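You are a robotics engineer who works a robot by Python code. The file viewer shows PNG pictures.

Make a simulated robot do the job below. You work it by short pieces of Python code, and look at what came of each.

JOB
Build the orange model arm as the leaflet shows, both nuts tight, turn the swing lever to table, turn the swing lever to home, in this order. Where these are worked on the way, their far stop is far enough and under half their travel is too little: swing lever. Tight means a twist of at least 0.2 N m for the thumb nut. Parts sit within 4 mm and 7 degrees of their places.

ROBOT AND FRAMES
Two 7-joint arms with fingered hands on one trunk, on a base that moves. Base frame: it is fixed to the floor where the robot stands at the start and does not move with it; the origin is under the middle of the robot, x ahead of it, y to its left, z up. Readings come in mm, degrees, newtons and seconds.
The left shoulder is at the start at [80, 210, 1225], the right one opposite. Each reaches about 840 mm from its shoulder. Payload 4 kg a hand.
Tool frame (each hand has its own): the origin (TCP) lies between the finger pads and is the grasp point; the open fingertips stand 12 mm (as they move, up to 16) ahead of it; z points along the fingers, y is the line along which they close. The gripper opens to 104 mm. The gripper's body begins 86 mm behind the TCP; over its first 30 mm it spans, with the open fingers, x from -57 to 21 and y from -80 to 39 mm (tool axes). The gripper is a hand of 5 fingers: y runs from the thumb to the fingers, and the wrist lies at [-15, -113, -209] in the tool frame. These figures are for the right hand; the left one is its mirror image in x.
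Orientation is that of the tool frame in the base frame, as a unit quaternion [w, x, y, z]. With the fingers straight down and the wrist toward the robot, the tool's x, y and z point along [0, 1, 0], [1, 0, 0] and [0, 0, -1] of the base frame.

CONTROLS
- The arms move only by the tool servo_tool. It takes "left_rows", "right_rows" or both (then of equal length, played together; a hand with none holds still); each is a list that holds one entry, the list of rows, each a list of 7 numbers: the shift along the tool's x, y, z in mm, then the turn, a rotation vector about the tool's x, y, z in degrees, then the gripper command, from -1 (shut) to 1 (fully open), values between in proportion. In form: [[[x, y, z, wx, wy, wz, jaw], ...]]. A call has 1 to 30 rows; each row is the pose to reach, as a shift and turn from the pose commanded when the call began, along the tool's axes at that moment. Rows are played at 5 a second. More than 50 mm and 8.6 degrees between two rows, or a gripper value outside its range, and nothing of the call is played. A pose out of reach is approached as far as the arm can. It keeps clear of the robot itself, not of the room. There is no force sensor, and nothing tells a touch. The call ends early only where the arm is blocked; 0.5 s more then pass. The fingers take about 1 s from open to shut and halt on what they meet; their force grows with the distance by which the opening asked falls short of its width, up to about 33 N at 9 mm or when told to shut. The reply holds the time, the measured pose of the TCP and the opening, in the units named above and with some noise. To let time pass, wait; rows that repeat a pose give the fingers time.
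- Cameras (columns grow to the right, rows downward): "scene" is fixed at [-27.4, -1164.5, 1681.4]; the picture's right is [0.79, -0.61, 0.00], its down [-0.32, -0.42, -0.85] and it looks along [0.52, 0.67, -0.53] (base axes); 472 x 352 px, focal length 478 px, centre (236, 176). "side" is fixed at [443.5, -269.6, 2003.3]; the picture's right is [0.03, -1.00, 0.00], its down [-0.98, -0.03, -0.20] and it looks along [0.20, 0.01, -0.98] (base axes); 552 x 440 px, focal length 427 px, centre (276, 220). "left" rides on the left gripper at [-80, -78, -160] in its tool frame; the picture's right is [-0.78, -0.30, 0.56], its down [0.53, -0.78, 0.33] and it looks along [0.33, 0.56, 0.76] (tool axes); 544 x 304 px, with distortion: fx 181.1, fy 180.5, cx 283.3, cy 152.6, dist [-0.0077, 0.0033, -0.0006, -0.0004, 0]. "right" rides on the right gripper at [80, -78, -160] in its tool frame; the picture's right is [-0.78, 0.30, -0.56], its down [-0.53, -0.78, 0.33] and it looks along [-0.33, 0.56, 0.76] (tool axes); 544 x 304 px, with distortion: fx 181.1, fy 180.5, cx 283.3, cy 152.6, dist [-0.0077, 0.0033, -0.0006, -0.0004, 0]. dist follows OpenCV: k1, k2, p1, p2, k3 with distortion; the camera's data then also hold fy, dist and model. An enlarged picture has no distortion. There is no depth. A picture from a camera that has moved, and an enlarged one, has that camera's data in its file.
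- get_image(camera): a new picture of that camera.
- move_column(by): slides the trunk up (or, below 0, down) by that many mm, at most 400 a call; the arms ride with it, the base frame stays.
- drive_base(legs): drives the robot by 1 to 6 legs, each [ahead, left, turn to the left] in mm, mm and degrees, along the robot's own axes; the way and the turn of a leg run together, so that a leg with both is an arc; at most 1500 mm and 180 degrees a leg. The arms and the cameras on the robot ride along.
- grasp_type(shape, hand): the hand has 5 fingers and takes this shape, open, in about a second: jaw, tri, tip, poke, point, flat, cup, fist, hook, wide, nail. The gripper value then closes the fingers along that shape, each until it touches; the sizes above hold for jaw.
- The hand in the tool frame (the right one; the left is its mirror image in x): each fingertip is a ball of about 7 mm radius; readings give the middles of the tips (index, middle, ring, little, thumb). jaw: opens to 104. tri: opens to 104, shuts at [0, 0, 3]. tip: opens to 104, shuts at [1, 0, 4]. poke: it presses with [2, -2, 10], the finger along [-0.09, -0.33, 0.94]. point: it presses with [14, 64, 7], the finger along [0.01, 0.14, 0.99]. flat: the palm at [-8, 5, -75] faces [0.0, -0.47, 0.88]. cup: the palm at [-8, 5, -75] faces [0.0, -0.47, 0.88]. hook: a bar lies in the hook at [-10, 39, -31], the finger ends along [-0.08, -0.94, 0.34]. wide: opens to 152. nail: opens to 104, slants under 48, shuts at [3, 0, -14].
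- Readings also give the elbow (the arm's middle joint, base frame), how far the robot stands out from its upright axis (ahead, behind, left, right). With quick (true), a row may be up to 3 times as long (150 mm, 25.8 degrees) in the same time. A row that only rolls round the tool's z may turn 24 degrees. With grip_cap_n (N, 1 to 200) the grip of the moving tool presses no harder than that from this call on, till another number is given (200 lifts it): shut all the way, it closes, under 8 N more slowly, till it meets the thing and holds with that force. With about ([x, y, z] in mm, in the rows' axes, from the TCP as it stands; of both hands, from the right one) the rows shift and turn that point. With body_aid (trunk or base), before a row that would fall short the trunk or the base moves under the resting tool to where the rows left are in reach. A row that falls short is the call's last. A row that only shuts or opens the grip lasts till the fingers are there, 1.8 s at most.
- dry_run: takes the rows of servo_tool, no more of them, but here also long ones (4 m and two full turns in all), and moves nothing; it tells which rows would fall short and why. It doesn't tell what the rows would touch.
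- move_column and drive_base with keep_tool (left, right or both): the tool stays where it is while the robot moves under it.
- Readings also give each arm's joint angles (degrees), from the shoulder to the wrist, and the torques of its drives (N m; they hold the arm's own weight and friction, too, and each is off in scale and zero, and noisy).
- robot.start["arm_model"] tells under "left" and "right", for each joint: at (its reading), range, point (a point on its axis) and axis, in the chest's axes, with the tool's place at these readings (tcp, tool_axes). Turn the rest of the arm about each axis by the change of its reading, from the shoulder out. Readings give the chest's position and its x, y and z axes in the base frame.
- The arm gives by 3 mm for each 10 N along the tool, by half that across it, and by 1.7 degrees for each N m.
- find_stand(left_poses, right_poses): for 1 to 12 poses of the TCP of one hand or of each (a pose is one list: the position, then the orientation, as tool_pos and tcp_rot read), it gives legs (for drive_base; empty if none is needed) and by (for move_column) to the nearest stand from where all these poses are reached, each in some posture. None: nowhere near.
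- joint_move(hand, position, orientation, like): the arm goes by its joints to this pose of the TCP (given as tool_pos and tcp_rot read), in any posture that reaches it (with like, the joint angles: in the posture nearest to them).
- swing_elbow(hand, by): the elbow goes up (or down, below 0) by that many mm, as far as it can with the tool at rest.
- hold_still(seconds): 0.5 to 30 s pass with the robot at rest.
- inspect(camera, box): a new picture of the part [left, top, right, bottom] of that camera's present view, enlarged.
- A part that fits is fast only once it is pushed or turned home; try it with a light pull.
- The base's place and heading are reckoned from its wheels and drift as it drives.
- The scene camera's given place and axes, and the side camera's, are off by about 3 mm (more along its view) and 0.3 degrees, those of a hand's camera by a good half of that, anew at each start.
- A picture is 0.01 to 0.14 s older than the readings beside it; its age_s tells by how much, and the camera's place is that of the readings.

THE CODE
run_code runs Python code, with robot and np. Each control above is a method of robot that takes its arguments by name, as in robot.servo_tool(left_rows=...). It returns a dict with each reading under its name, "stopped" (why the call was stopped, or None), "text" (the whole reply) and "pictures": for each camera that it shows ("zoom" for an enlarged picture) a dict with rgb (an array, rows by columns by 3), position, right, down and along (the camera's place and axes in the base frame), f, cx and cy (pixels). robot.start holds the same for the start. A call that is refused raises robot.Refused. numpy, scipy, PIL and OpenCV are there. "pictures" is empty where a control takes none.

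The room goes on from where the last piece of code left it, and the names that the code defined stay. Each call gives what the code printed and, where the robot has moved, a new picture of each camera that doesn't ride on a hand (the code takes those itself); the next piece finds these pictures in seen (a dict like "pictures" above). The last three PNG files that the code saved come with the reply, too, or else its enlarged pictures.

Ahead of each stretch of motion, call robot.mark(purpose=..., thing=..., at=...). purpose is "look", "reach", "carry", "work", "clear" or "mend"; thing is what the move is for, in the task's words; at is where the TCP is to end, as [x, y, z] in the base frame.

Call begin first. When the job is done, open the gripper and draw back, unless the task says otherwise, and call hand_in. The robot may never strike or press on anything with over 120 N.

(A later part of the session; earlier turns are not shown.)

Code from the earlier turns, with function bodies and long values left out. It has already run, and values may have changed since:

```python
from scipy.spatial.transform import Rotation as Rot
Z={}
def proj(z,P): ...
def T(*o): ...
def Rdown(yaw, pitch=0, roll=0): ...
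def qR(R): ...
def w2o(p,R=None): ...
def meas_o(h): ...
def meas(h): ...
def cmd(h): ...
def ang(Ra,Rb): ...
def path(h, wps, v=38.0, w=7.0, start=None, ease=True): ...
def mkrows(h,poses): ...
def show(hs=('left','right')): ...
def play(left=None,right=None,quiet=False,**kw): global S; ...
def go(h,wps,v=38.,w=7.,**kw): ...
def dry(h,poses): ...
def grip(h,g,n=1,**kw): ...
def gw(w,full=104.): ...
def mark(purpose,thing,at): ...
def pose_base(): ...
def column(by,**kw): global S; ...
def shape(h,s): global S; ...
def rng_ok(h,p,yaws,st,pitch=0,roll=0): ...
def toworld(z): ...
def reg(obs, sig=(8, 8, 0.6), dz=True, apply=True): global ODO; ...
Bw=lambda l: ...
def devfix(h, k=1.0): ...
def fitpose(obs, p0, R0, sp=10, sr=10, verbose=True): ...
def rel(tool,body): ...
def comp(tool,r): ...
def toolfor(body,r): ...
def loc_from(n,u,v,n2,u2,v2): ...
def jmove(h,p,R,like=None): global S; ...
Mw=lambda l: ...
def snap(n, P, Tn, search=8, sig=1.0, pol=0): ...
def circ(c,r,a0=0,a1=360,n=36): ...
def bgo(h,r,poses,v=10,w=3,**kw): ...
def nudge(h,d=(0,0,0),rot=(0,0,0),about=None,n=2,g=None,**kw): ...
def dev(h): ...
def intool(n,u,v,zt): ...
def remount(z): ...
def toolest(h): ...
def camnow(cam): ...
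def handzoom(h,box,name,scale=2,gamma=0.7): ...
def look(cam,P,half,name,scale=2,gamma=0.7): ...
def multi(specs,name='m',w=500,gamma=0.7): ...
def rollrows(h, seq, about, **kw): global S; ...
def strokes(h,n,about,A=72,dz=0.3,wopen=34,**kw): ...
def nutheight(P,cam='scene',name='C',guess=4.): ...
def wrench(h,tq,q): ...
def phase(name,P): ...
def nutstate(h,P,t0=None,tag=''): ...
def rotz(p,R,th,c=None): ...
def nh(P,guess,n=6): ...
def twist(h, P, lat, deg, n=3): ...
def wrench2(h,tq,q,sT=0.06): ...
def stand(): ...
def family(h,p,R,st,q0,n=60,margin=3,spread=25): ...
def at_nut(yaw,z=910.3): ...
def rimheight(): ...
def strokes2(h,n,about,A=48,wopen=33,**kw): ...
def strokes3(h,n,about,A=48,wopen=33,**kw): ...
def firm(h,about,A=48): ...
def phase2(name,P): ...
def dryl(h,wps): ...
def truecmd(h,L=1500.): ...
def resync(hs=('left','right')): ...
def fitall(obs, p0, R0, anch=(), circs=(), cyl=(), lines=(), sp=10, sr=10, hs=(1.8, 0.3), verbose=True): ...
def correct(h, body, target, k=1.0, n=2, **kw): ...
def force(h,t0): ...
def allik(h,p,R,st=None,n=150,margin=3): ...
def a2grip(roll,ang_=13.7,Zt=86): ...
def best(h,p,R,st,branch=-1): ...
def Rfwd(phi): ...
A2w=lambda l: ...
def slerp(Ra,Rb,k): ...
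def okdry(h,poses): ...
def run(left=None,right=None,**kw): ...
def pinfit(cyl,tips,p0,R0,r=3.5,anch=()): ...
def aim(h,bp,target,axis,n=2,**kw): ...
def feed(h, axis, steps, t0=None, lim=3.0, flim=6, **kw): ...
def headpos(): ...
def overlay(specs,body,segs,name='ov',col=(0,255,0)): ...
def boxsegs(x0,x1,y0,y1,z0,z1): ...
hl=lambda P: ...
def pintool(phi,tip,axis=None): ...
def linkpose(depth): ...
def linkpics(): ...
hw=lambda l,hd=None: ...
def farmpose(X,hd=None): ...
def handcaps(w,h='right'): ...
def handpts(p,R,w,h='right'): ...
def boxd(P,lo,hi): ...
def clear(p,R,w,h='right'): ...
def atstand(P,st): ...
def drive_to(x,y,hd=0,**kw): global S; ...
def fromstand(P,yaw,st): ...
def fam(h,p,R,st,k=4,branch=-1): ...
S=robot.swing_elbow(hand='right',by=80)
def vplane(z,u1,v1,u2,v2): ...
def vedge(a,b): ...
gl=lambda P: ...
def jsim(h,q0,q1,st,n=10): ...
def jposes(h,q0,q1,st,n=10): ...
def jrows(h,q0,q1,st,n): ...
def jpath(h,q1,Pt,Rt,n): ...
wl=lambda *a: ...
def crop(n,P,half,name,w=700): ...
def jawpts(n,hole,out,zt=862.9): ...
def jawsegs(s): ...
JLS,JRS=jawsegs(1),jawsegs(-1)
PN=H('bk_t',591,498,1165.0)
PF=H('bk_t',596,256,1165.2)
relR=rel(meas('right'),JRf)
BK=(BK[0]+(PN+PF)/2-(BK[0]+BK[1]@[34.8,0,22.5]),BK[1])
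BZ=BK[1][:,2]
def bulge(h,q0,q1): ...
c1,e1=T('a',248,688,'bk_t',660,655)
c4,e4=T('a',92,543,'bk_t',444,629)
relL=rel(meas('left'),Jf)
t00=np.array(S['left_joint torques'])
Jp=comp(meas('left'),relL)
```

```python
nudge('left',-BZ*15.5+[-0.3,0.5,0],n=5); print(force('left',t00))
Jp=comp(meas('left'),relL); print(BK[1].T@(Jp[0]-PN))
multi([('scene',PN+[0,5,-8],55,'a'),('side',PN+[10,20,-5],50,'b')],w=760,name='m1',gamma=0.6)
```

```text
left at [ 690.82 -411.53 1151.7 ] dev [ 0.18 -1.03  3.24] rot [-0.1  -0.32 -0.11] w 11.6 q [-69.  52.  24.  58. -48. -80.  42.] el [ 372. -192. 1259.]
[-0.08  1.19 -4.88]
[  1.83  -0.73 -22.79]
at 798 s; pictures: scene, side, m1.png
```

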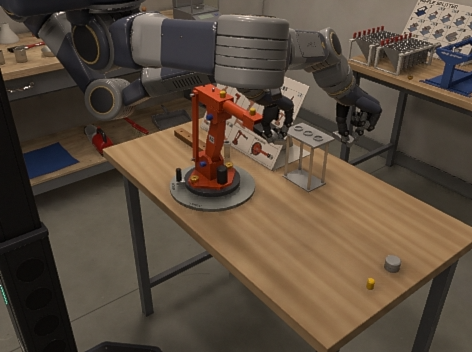

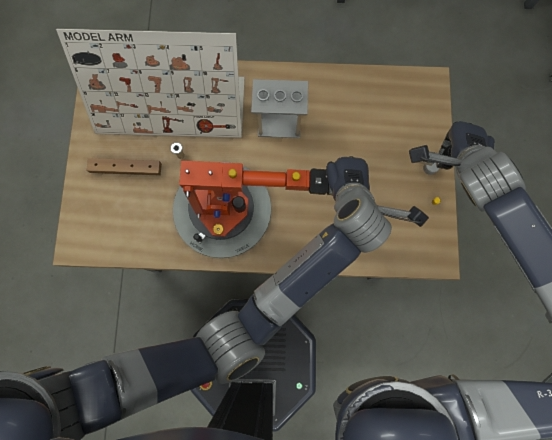

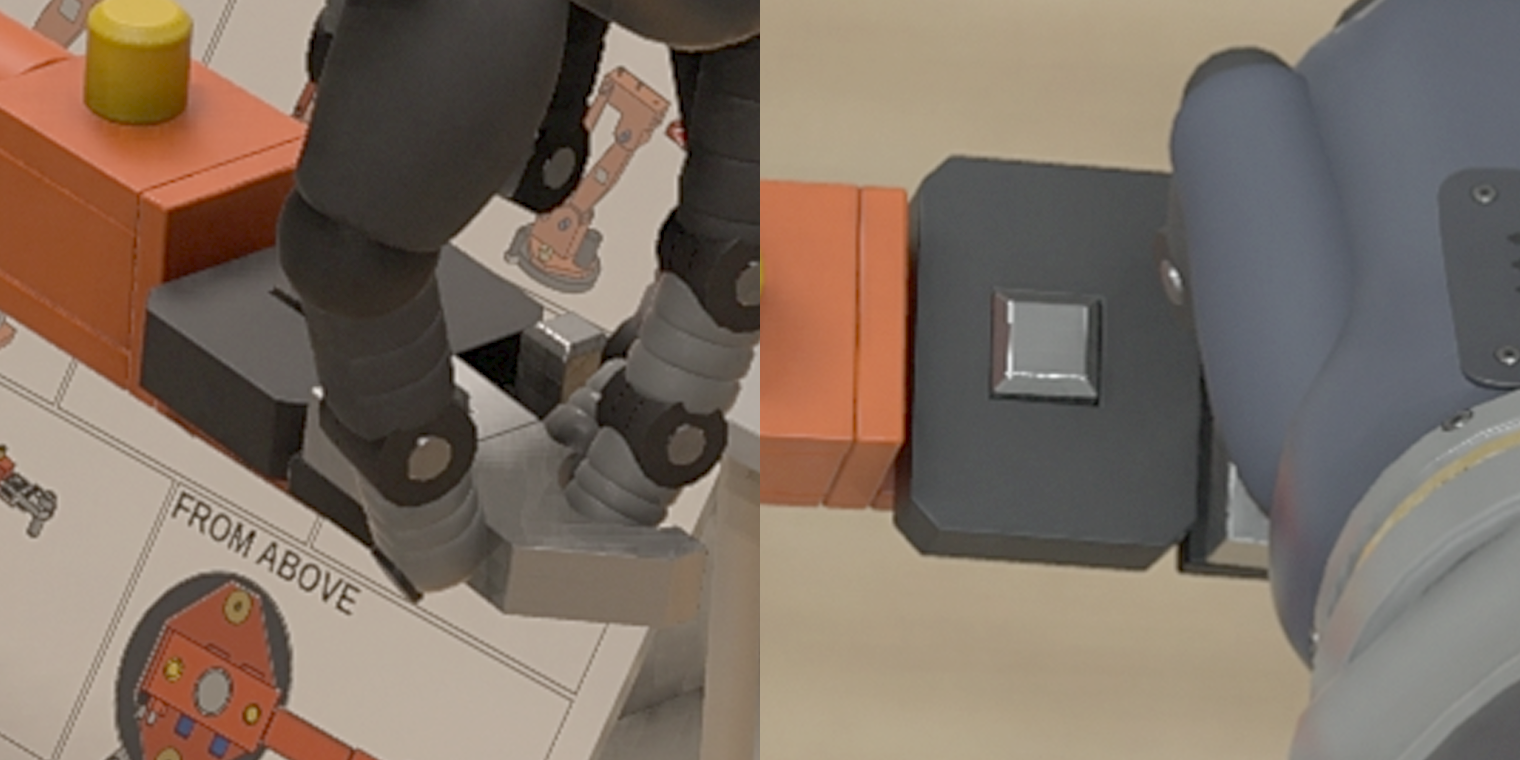

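```python
p0,R0=cmd('left'); p1=p0+BZ*8
mark('clear','jaw',p1+[0,0,45])
play(left=[(p0+BZ*4,R0,-1),(p1,R0,-1),(p1,R0,gw(30)),(p1,R0,gw(38)),(p1,R0,gw(38))]+path('left',[(p1+[0,0,16],R0,gw(40),10),(p1+[0,3,48],R0,gw(42),25)],start=(p1,R0,gw(38))))
multi([('scene',PN+[8,-8,-8],55,'a'),('left',PN+[8,-8,-8],55,'c')],w=760,name='m1',gamma=0.6)
print(proj(Z['a'],c1),proj(Z['a'],c4),proj(Z['a'],PN),proj(Z['a'],PF))
overlay(['a','c'],(PN-BZ*16.5,BK[1]),JLS)
```

```text
left at [ 690.35 -406.32 1204.6 ] dev [-0.23  1.44  0.14] rot [-0.02 -0.25  0.06] w 41.5 q [-69.  56.  23.  62. -48. -86.  38.] el [ 380. -205. 1276.]
[285.47 514.86] [175.92 413.1 ] [303.96 325.81] [449.53 273.77]
at 802 s; pictures: scene, side, m1.png, ov.png
```

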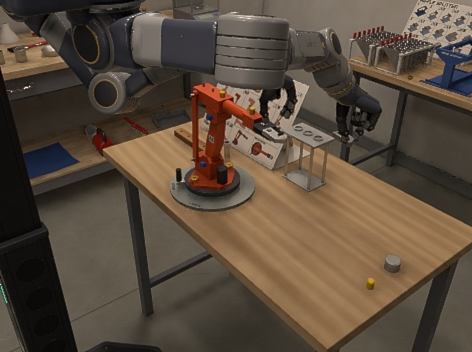

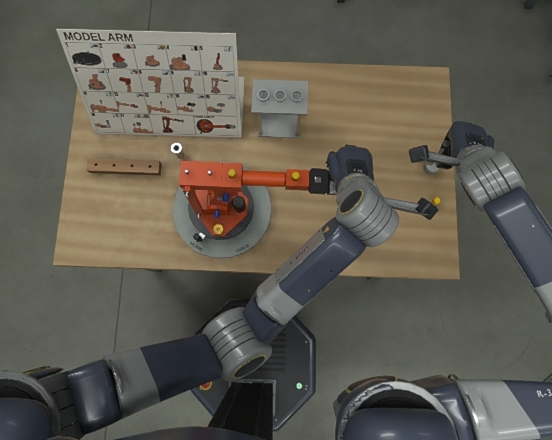

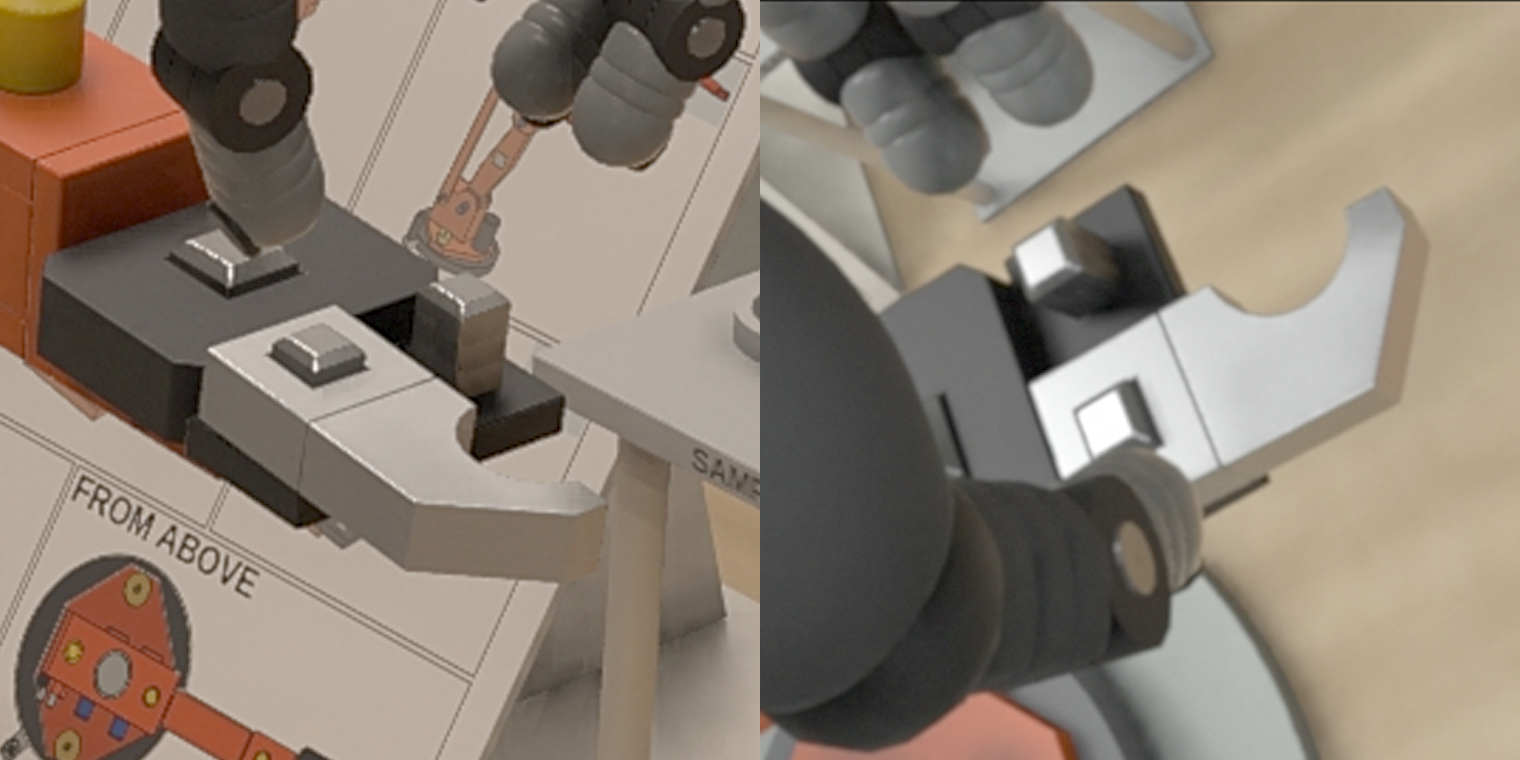

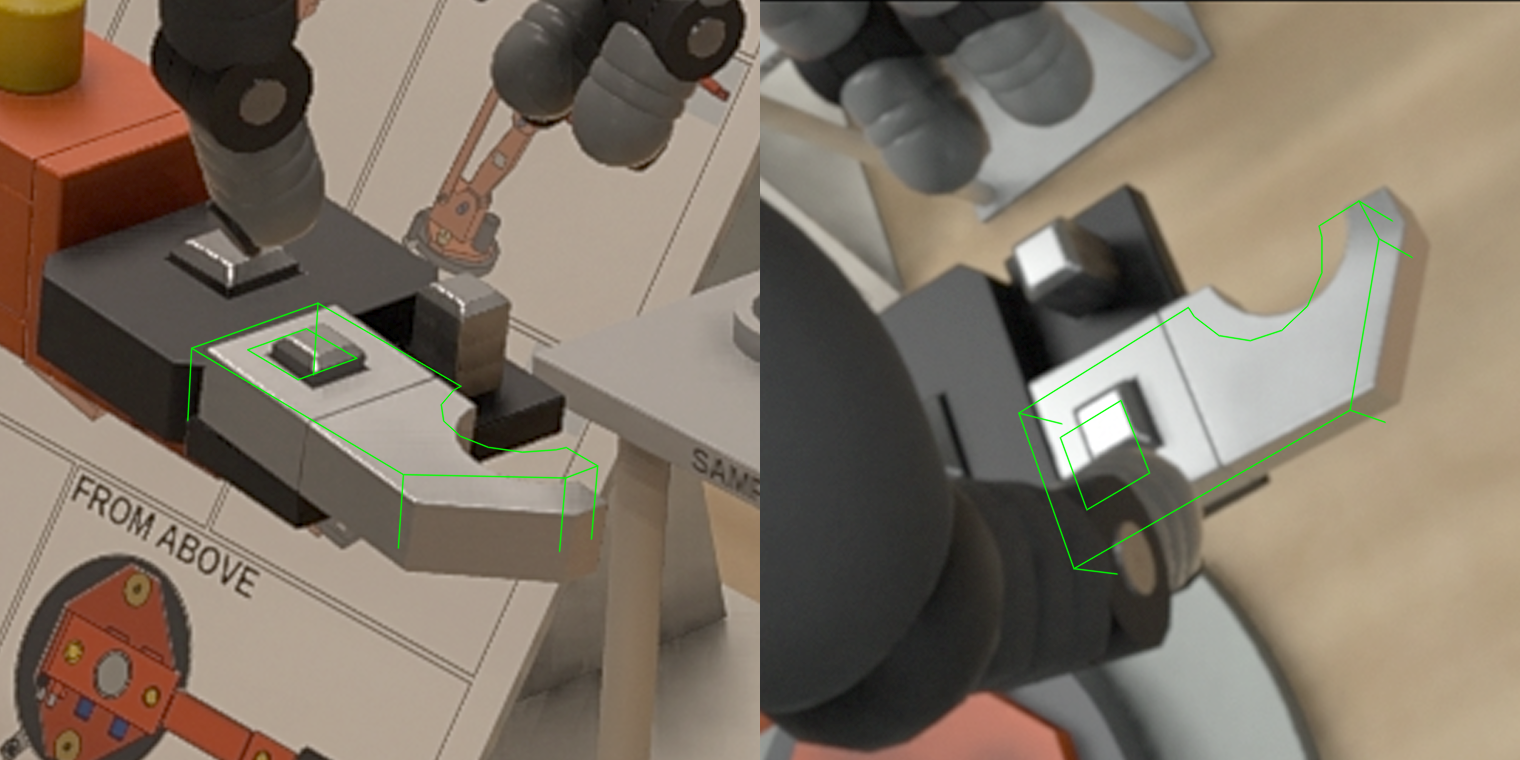

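```python
Z['ja']=dict(Z['a']); Z['jc']=dict(Z['c'])
TB=np.array([857.1,9.0,909.8])
mark('reach','sample tube',TB)
wlf=path('left',[(np.array([700,-340,1240.]),Rdown(-8)),(np.array([735,-140,1245.]),Rdown(-12)),(np.array([800,20,1170.]),Rdown(-15),gw(46))])
print(min((clear(p,R,44,'left')[1],i) for i,(p,R,g) in enumerate(wlf[2:])),clear(*wlf[-1][:2],46,'left'))
run(left=wlf)
multi([('side',PN+[14,-5,-8],55,'jb'),('left',TB+[0,0,-20],55,'t')],w=760,name='m1',gamma=0.7)
```

```text
(21.6, 8) ('model', 82.7, 347.0)
left at [ 800.29   20.71 1171.7 ] dev [0.29 0.71 1.7 ] rot [-0.05  0.25 -0.02] w 45.0 q [-24.  43.  45.  89.  -8. -90. -39.] el [ 472.  -65. 1227.]
at 805 s; pictures: scene, side, m1.png
```

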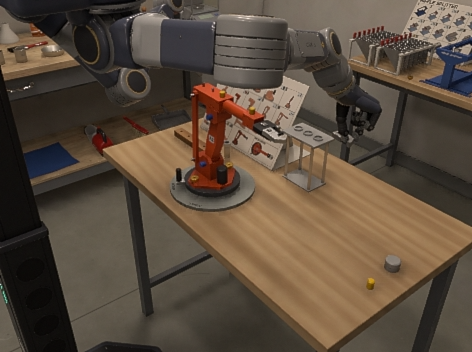

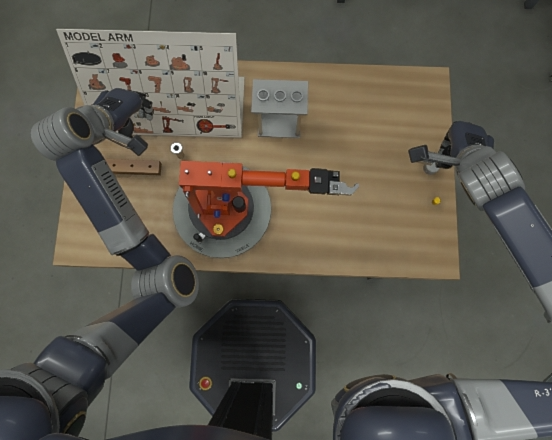

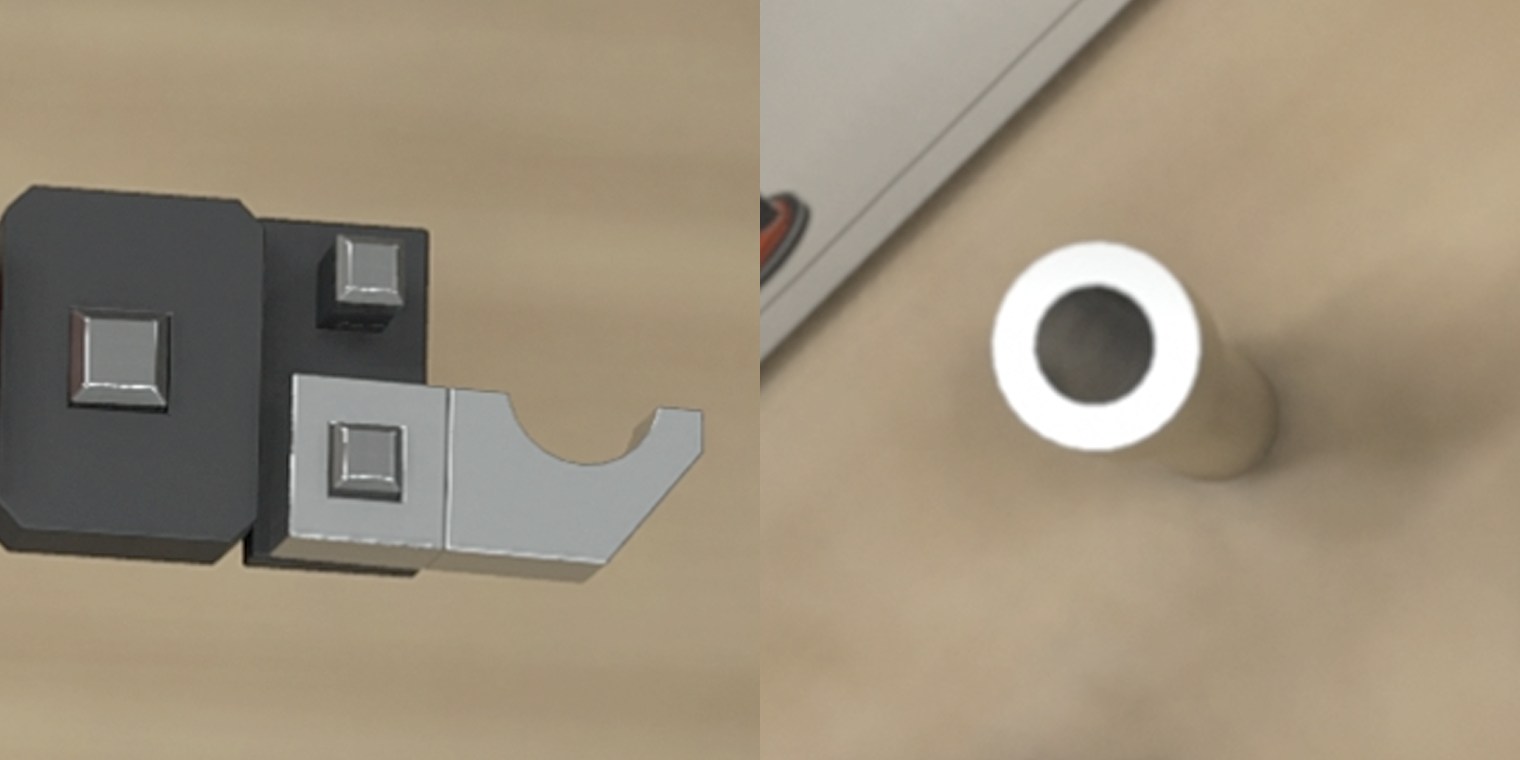

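```python
multi([('scene',PN+[8,-8,-8],55,'a'),('scene',wl(10,0,-15),55,'a2')],w=760,name='m1',gamma=0.6)
ob=[('ja',(-10.7,-11.9,11.9),208,350),('ja',(-10.7,12.2,11.9),333,305),('ja',(-10.7,-11.9,0),200,420),('ja',(35.8,-11.9,11.9),414,504),('ja',(35.8,-11.9,0),407,570),('ja',(49.9,6.1,11.9),570,516),('ja',(49.9,6.1,0),563,583),('ja',(49.9,12.2,11.9),604,503),('ja',(11.7,-11.9,11.9),308,424),('ja',(11.7,12.2,11.9),432,378),
('jb',(-10.7,12.2,11.9),293,374),('jb',(-10.7,-11.9,11.9),290,535),('jb',(35.8,-11.9,11.9),607,560),('jb',(49.9,12.2,11.9),703,411),('jb',(49.9,6.1,11.9),703,451),('jb',(20.8,12.2,11.9),507,394),('jb',(43.3,12.2,11.9),658,407),('jb',(35.8,-11.9,0),584,583),('jb',(-10.7,-11.9,0),270,556)]
J1=fitall(ob,PN-BZ*16.5,BK[1])
obB=[('ja',(-7.4,-7.4,14.2),166,258),('ja',(7.4,-7.4,14.2),229,297),('ja',(7.4,7.4,14.2),301,267),('ja',(46.4,-25.6,0.3),297,526),('ja',(21,-25.6,5.8),187,417),('ja',(46.4,25.3,5.8),565,398),('ja',(46.4,25.3,0.3),561,433),('ja',(34.8,14,22.5),463,289),('ja',(34.8,-14,22.5),320,339),
('jb',(-7.4,7.4,14.2),70,307),('jb',(7.4,7.4,14.2),173,313),('jb',(7.4,-7.4,14.2),169,413),('jb',(-7.4,-7.4,14.2),68,407),('jb',(46.4,25.3,5.8),429,230),('jb',(21,-25.6,5.8),248,557),('jb',(34.8,14,22.5),373,265),('jb',(34.8,-14,22.5),371,453)]
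BK2=fitall(obB,*BK)
eul=lambda R: np.round(np.degrees(Rot.from_matrix(R).as_euler('ZYX')),2)
print('jaw',eul(J1[1]),'block',eul(BK2[1]),'rel',eul(BK2[1].T@J1[1]),BK2[1].T@(J1[0]-BK2[0]))
print(T('ja',463,289,'jb',373,265),BK2[0]+BK2[1]@[34.8,14,22.5])
```

```text
fit shift [ 0.66 -1.57 -0.45] rot [ 4.95  0.21 -0.59] sd [0.22 0.14 0.23 0.42 0.82 0.3 ] 
 cams [] [] 
 res [-0.1  0.   0.3  0.2 -0.2 -0.   0.1 -0.3 -0.4  0.4  0.8 -0.2  0.2  0.2  0.6 -0.1 -0.3 -0.2  0.3 -0.1  0.2  0.1 -0.   0.2 -0.3  0.5 -0.  -0.  -0.1  0.   0.1 -0.1  0.1 -0.  -0.4  0.1 -0.1  0.1]
fit shift [ 0.97 -1.62  0.08] rot [ 2.23  0.38 -0.19] sd [0.23 0.19 0.35 0.6  0.52 0.33] 
 cams [] [] 
 res [-0.2 -0.3 -0.1  0.   0.6  0.6  0.   0.1  0.2  0.3 -0.1  0.1 -0.1 -0.3  0.4 -0.4 -0.1 -0.2  0.2  0.1 -0.1  0.2  0.1 -0.1  0.1 -0.2 -0.2  0.4  0.1 -0.3 -0.1  0.2 -0.4  0.1]
jaw [-91.35   6.8    0.07] block [-90.94   4.08  -0.05] rel [-0.4   2.72  0.14] [ 34.56 -14.19   6.7 ]
(array([ 716.32, -387.58, 1163.48]), [0.34, 0.34]) [ 716.32 -387.6  1163.78]
at 805 s; pictures: m1.png
```

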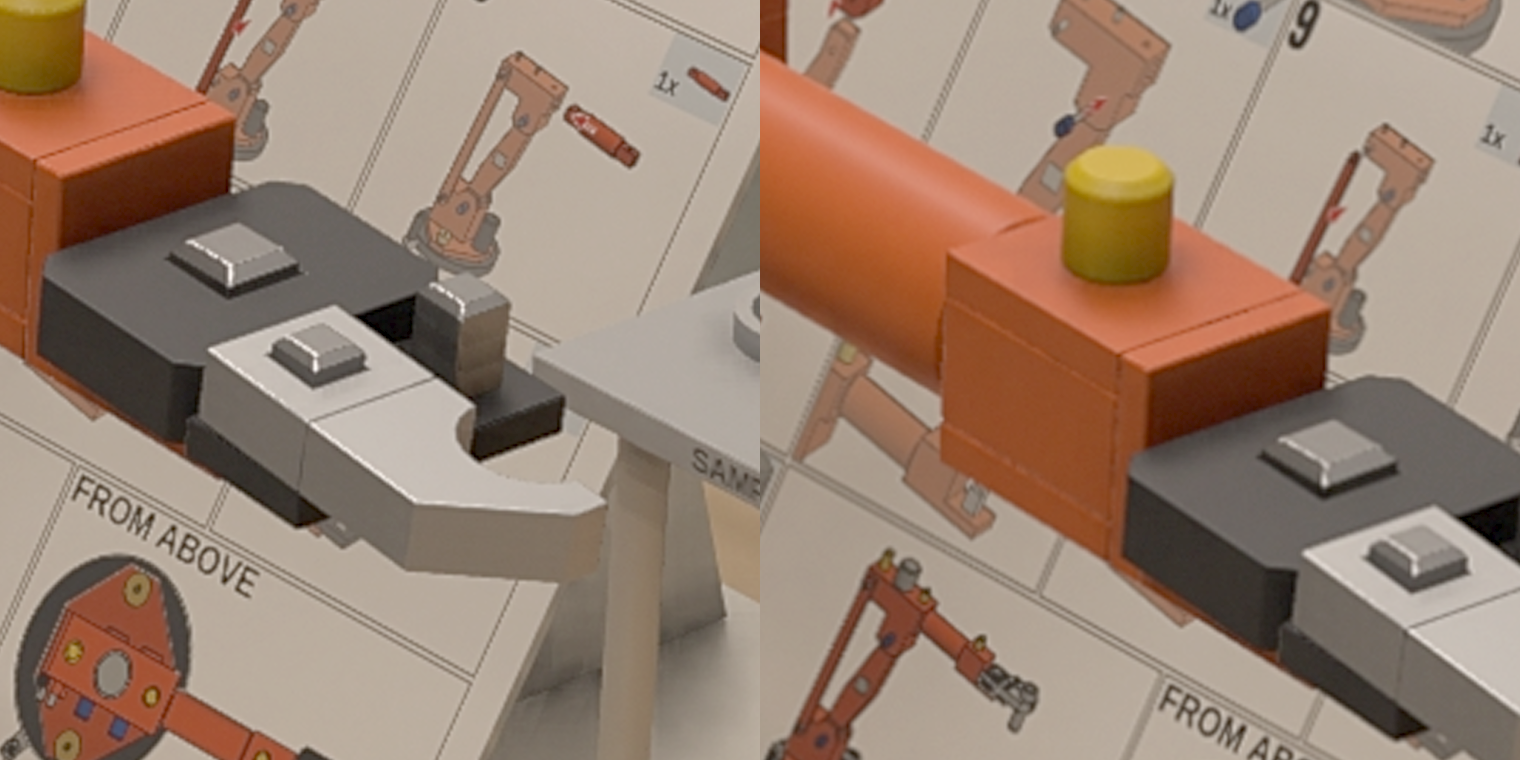

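```python
PF2=np.array([716.3,-387.6,1163.6]); BZ2=BK2[1][:,2]
Jp=comp(meas('right'),relR); c=Jp[0]+Jp[1]@[20,0,6]
multi([('scene',c,45,'a'),('side',c,45,'b'),('right',c,45,'c')],w=520,gamma=0.6)
overlay(['a','b','c'],Jp,JRS)
```

```text
at 805 s; pictures: m.png, ov.png
```

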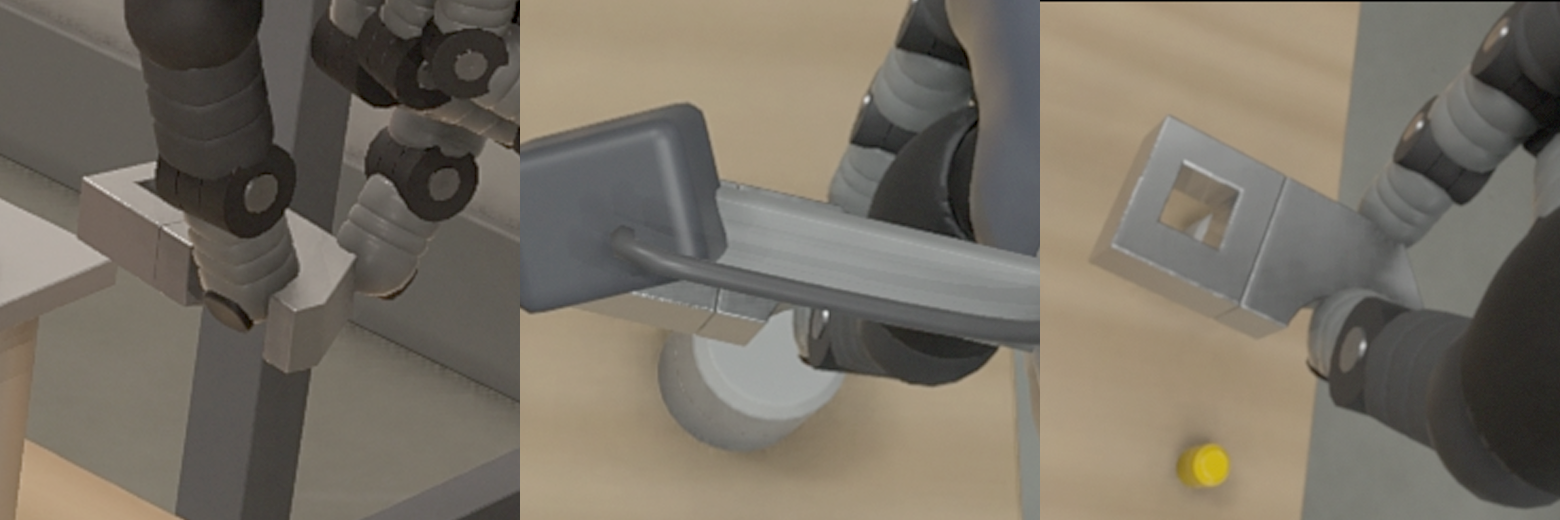

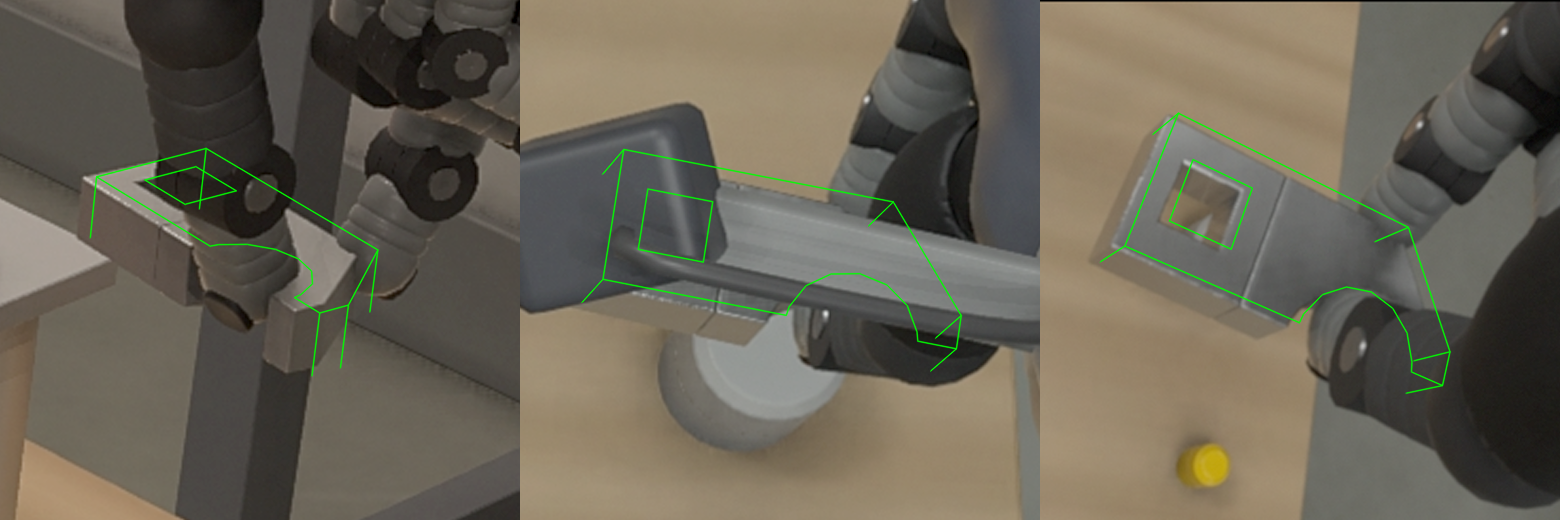

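```python
ob=[('a',(-10.7,-12.2,11.9),83,177),('a',(-10.7,-12.2,0),78,237),('a',(11.7,-12.2,11.9),160,225),('a',(11.7,-12.2,0),155,283),('a',(20.8,-12.2,0),190,305),('a',(43.3,-12.2,11.9),270,296),('a',(43.3,-12.2,0),264,356),('a',(49.9,-12.2,11.9),293,311),('a',(49.9,-12.2,0),287,373),('a',(49.9,-6.1,11.9),325,305),('a',(35.8,11.9,11.9),355,255),
('b',(11.7,-12.2,11.9),715,312),('b',(11.7,-12.2,0),699,334),('b',(20.8,-12.2,11.9),767,323),('b',(20.8,-12.2,0),748,345),
('c',(-10.7,11.9,11.9),1168,115),('c',(-10.7,-12.2,11.9),1111,246),('c',(-10.7,-12.2,0),1089,260),('c',(-5.6,5.6,11.9),1183,160),('c',(5.6,5.6,11.9),1245,190),('c',(5.6,-5.6,11.9),1222,251),('c',(-5.6,-5.6,11.9),1156,220),('c',(11.7,11.9,11.9),1288,179),('c',(11.7,-12.2,11.9),1241,307),('c',(20.8,-12.2,11.9),1287,325),('c',(20.8,-12.2,0),1258,338)]
Jf=fitall(ob,*Jp); relR=rel(meas('right'),Jf); print(relR,eul(Jf[1]))
print([np.round(relR[1].T@(np.array(S['right_fingertips'][i])-relR[0]),1) for i in (0,4)])
hR=toolfor((PF2+BZ2*14,BK2[1]),relR); print(hR[0])
wr=path('right',[(hR[0]+[4,-30,16],hR[1],None,30),(hR[0],hR[1],None,15)])
mark('carry','jaw',hR[0]-BZ2*30)
run(right=wr)
Jp=comp(meas('right'),relR); c=PF2+[-5,-15,8]
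multi([('scene',c,45,'a'),('side',c,45,'b'),('right',c,45,'c')],w=520,gamma=0.6)
overlay(['a','b','c'],Jp,JRS)
```

```text
fit shift [-0.76  2.11 -0.64] rot [-0.83  0.04 -2.29] sd [0.25 0.24 0.34 0.41 1.   0.38] 
 cams ['right'] [-0.62  0.03  0.14 -0.05 -0.06  0.18] 
 res [ 0.1 -0.2  0.   0.1 -0.1 -0.1 -0.3  0.6 -0.9  0.3  0.2 -0.2  0.   0.4  0.3 -0.1  0.2  0.1 -0.1 -0.3  0.8 -0.9  0.1 -0.1 -0.8  0.1  0.3  0.1 -0.3  0.2  0.6 -0.2  0.1 -0.2 -0.   0.1  0.3  0.1 -0.2
  0.2 -0.3  0.1  0.3  0.1 -0.1 -0.7 -0.4 -0.4  0.   0.5 -0.2  0.2]
(array([33.91, -8.86, 14.76]), array([[-1.  ,  0.05,  0.04],
       [ 0.05,  1.  , -0.01],
       [-0.04, -0.  , -1.  ]])) [-102.85   -2.15    0.33]
[array([34.4, 19.2,  8.8]), array([33.4, -5.6, 10.5])]
[ 723.04 -424.44 1188.33]
right at [ 723.03 -423.16 1188.2 ] dev [-0.02  1.28 -0.13] rot [ 0.11 -0.08 -0.21] w 7.5 q [  64.   91. -104.  110.   55.  -52.   66.] el [ 430. -678. 1464.]
at 807 s; pictures: scene, side, m.png, ov.png
```

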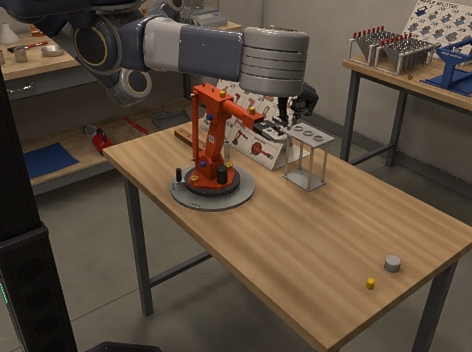

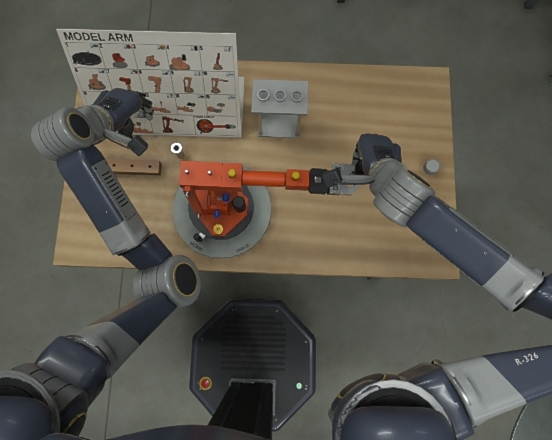

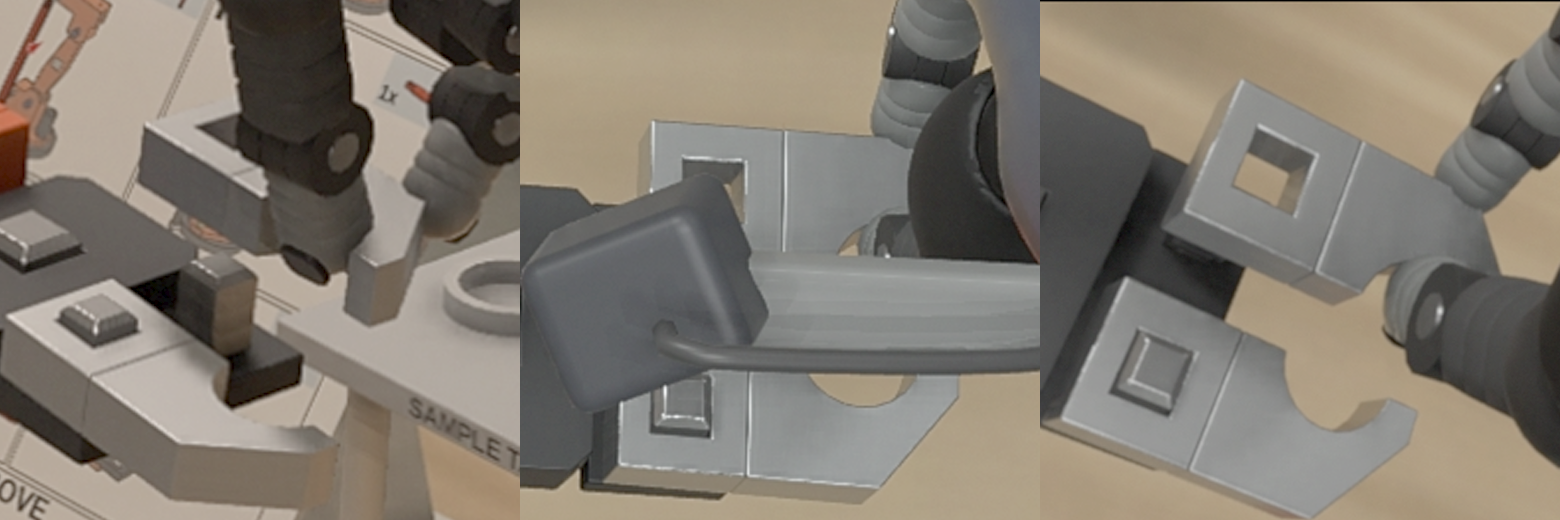

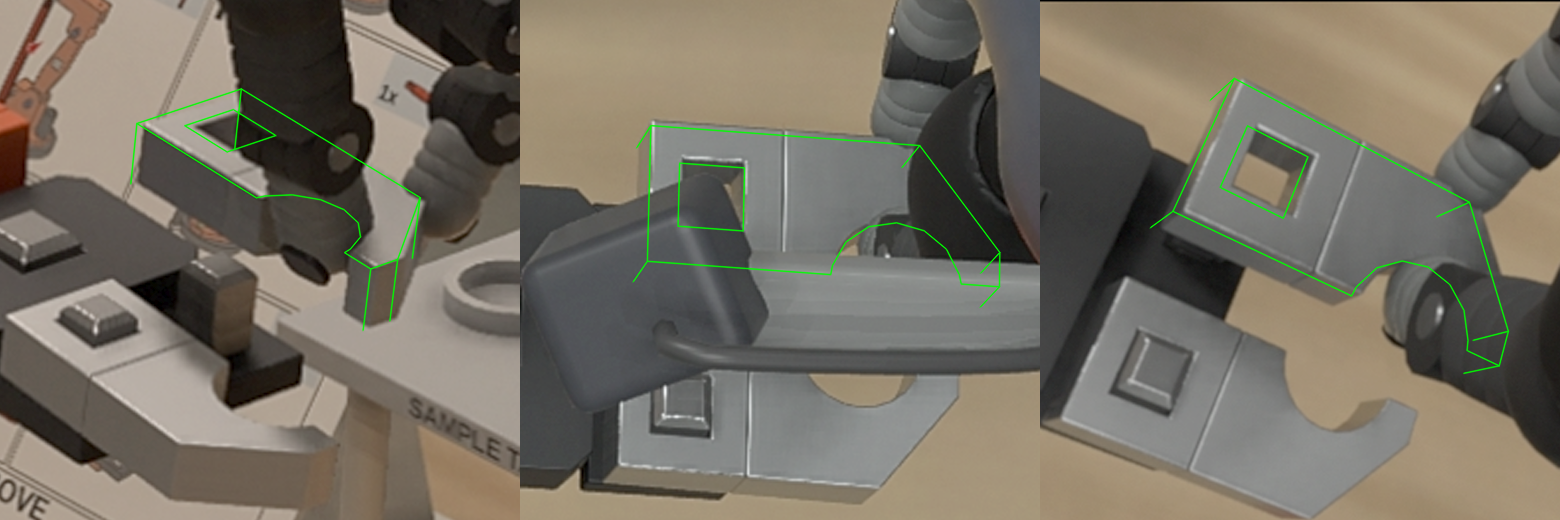

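```python
j1=lambda *a: J1[0]+J1[1]@np.array(a,float)
ob=[('a',(-10.7,-12.2,11.9),145,124),('a',(-10.7,-12.2,0),139,181),('a',(-5.6,-5.6,11.9),195,126),('a',(43.3,-12.2,11.9),349,252),('a',(43.3,-12.2,0),344,311),('a',(49.9,-12.2,11.9),377,266),('a',(49.9,-12.2,0),370,325),('a',(35.8,11.9,11.9),422,200),
('b',(-10.7,11.9,11.9),654,121),('b',(11.7,11.9,11.9),785,131),('b',(-5.6,5.6,11.9),682,158),('b',(5.6,5.6,11.9),747,161),('b',(-10.7,11.9,0),639,141),
('c',(-10.7,11.9,11.9),1243,80),('c',(-10.7,-12.2,11.9),1185,210),('c',(-10.7,-12.2,0),1162,228),('c',(-5.6,5.6,11.9),1257,124),('c',(5.6,5.6,11.9),1319,155),('c',(5.6,-5.6,11.9),1296,217),('c',(-5.6,-5.6,11.9),1231,186),('c',(11.7,11.9,11.9),1363,143),('c',(11.7,-12.2,11.9),1315,272),('c',(20.8,-12.2,11.9),1362,291),('c',(20.8,-12.2,0),1334,305)]
an=[('c',j1(-10.7,12.2,11.9),1125,277),('c',j1(-10.7,-11.9,11.9),1059,418),('c',j1(11.7,12.2,11.9),1243,332),('c',j1(11.7,-11.9,11.9),1189,470),('c',j1(20.8,12.2,11.9),1284,350),('c',j1(43.3,12.2,11.9),1390,399),('c',j1(49.9,12.2,11.9),1416,411),('c',j1(49.9,6.1,11.9),1409,443)]
Jf=fitall(ob,*Jp,anch=an); e=BK2[1].T@(Jf[0]-PF2); rv=np.degrees(Rot.from_matrix(BK2[1].T@Jf[1]).as_rotvec()); print(e,rv,proj(Z['a'],PF2))
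if max(abs(e[:2]))<3 and max(abs(rv))<4:
    relR=rel(meas('right'),Jf)
    correct('right',Jf,(PF2+BZ2*2.5,BK2[1]),n=3)
    Jp=comp(meas('right'),relR); print(BK2[1].T@(Jp[0]-PF2)); c=PF2+[-5,-15,2]
    multi([('scene',c,40,'a'),('side',c,40,'b'),('right',c,40,'c')],w=520,gamma=0.6)
    overlay(['a','b','c'],Jp,JRS)
```

```text
fit shift [ 0.97 -0.7  -0.2 ] rot [-0.53  1.   -0.2 ] sd [0.22 0.17 0.32 0.46 1.01 0.33] 
 cams ['right'] [-0.73 -0.6  -0.02 -0.05 -0.01  0.19] 
 res [-0.1 -0.1 -0.2  0.6 -0.5 -0.   0.4 -0.4 -0.1  0.2  0.1 -0.  -0.1  0.6  0.9 -0.4  0.  -0.2 -0.2 -0.2  0.1 -0.1  0.2  0.2  0.3  0.4  0.3 -0.3  0.  -0.1  0.  -0.1  0.2  0.2 -0.1  0.1 -0.2 -0.1  0.1
 -0.  -0.2 -0.5 -0.2 -0.3  0.2  0.4 -0.2  0.3  0.3  0.1  0.2  0.1 -0.2 -0.3 -0.4 -0.1  0.4  0.2 -0.2 -0.1  0.3  0.1 -0.2  0.2]
[-0.63  1.09 13.69] [-0.88 -0.44 -0.47] [220.56 264.11]
right at [ 722.16 -422.03 1176.4 ] dev [ 0.12  2.26 -0.55] rot [-0.1   0.22  0.01] w 7.5 q [  65.   89. -106.  110.   52.  -50.   67.] el [ 427. -676. 1456.]
[-0.88 -0.05  1.91]
at 808 s; pictures: scene, side, m.png, ov.png
```

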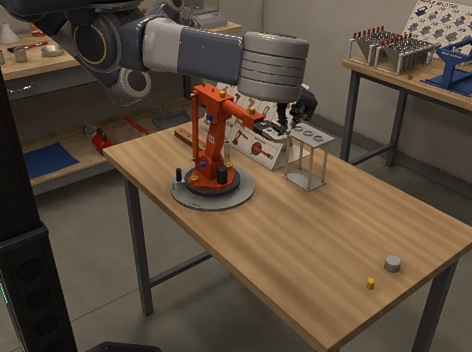

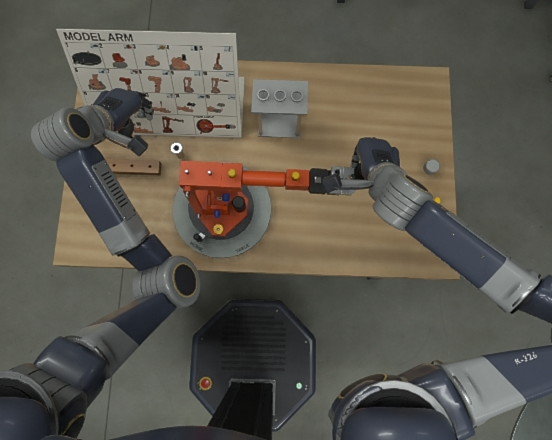

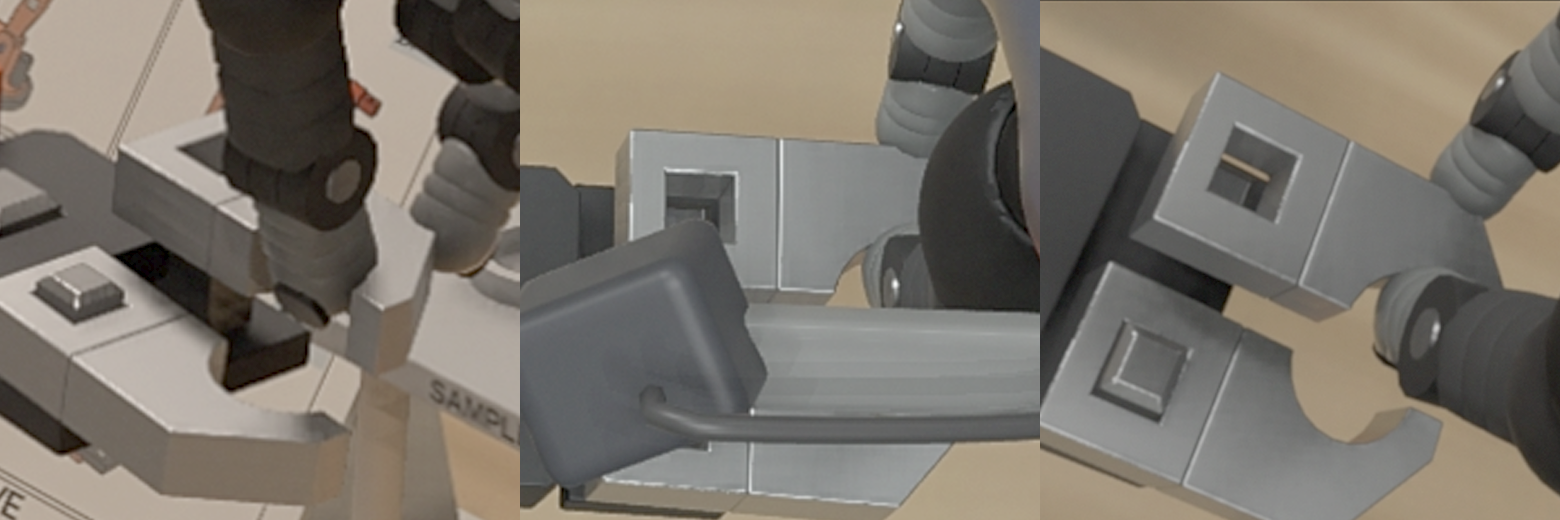

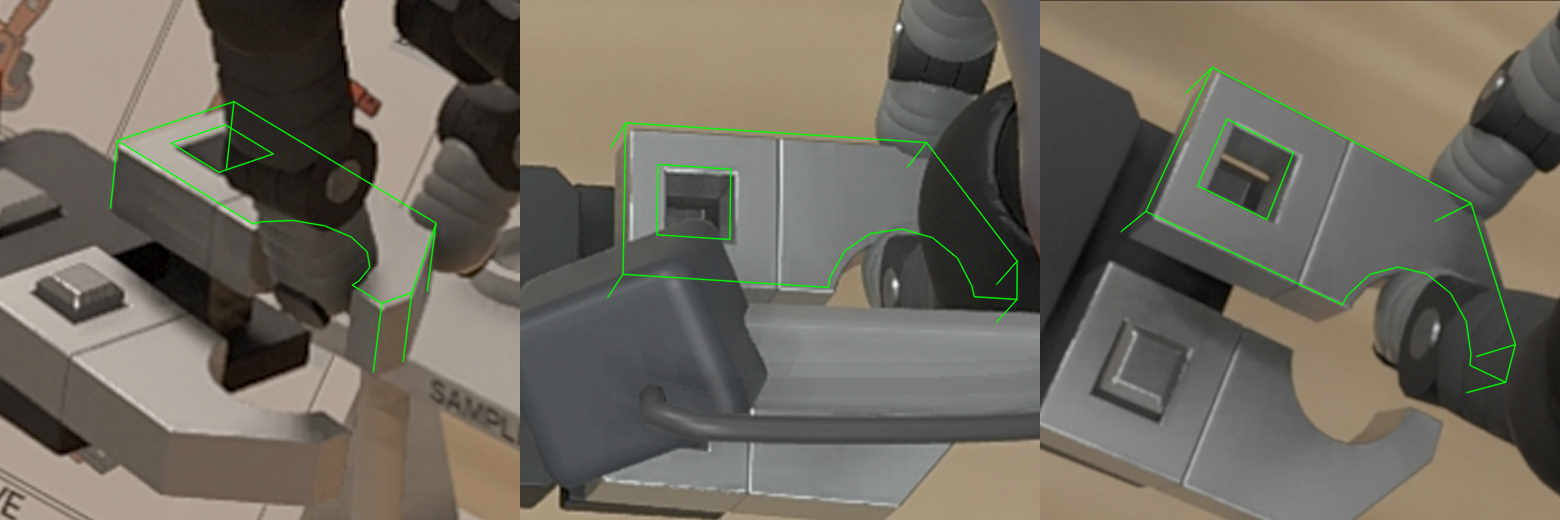

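```python
ob=[('a',(-10.7,-12.2,11.9),119,149),('a',(-10.7,-12.2,0),113,211),('a',(-5.6,-5.6,11.9),175,150),('a',(43.3,-12.2,11.9),354,288),('a',(49.9,-12.2,11.9),384,309),('a',(49.9,-12.2,0),378,374),('a',(35.8,11.9,11.9),433,231),
('b',(-10.7,11.9,11.9),631,130),('b',(11.7,11.9,11.9),780,139),('b',(-5.6,5.6,11.9),665,169),('b',(5.6,5.6,11.9),738,172),('b',(5.6,-5.6,11.9),736,244),('b',(11.7,-12.2,11.9),778,287),('b',(20.8,-12.2,11.9),834,291)]
Jf=fitall(ob,*Jp,sr=1); e=BK2[1].T@(Jf[0]-PF2); print(e,np.degrees(Rot.from_matrix(BK2[1].T@Jf[1]).as_rotvec()))
relR=rel(meas('right'),Jf); t00=np.array(S['right_joint torques'])
if max(abs(e[:2]))<1.5:
    nudge('right',-BK2[1]@np.array([e[0],e[1],e[2]+5]),n=3); print(force('right',t00))
    Jp=comp(meas('right'),relR); print(BK2[1].T@(Jp[0]-PF2))
    multi([('scene',c,40,'a'),('side',c,40,'b'),('right',c,40,'c')],w=520,gamma=0.6)
```

```text
fit shift [-0.64 -1.2  -0.51] rot [-0.4   0.45 -0.  ] sd [0.24 0.19 0.33 0.48 0.87 0.37] 
 cams [] [] 
 res [ 0.1 -0.3 -0.1  0.6 -0.3 -0.1  0.1  0.2  0.1 -0.2 -0.4  0.5  0.8 -0.3  0.2 -0.3 -0.3 -0.3 -0.   0.  -0.   0.3  0.1  0.  -0.3  0.1  0.2  0.1]
[ 0.37 -0.67  1.49] [-0.76 -0.62  0.15]
right at [ 722.74 -422.85 1171.2 ] dev [0.02 0.62 0.7 ] rot [-0.1   0.22  0.01] w 8.5 q [  65.   88. -107.  109.   50.  -50.   68.] el [ 428. -675. 1453.]
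[ 1.64  0.55 -2.89]
[ 1.55 -0.07 -3.64]
at 809 s; pictures: scene, side, m.png
```

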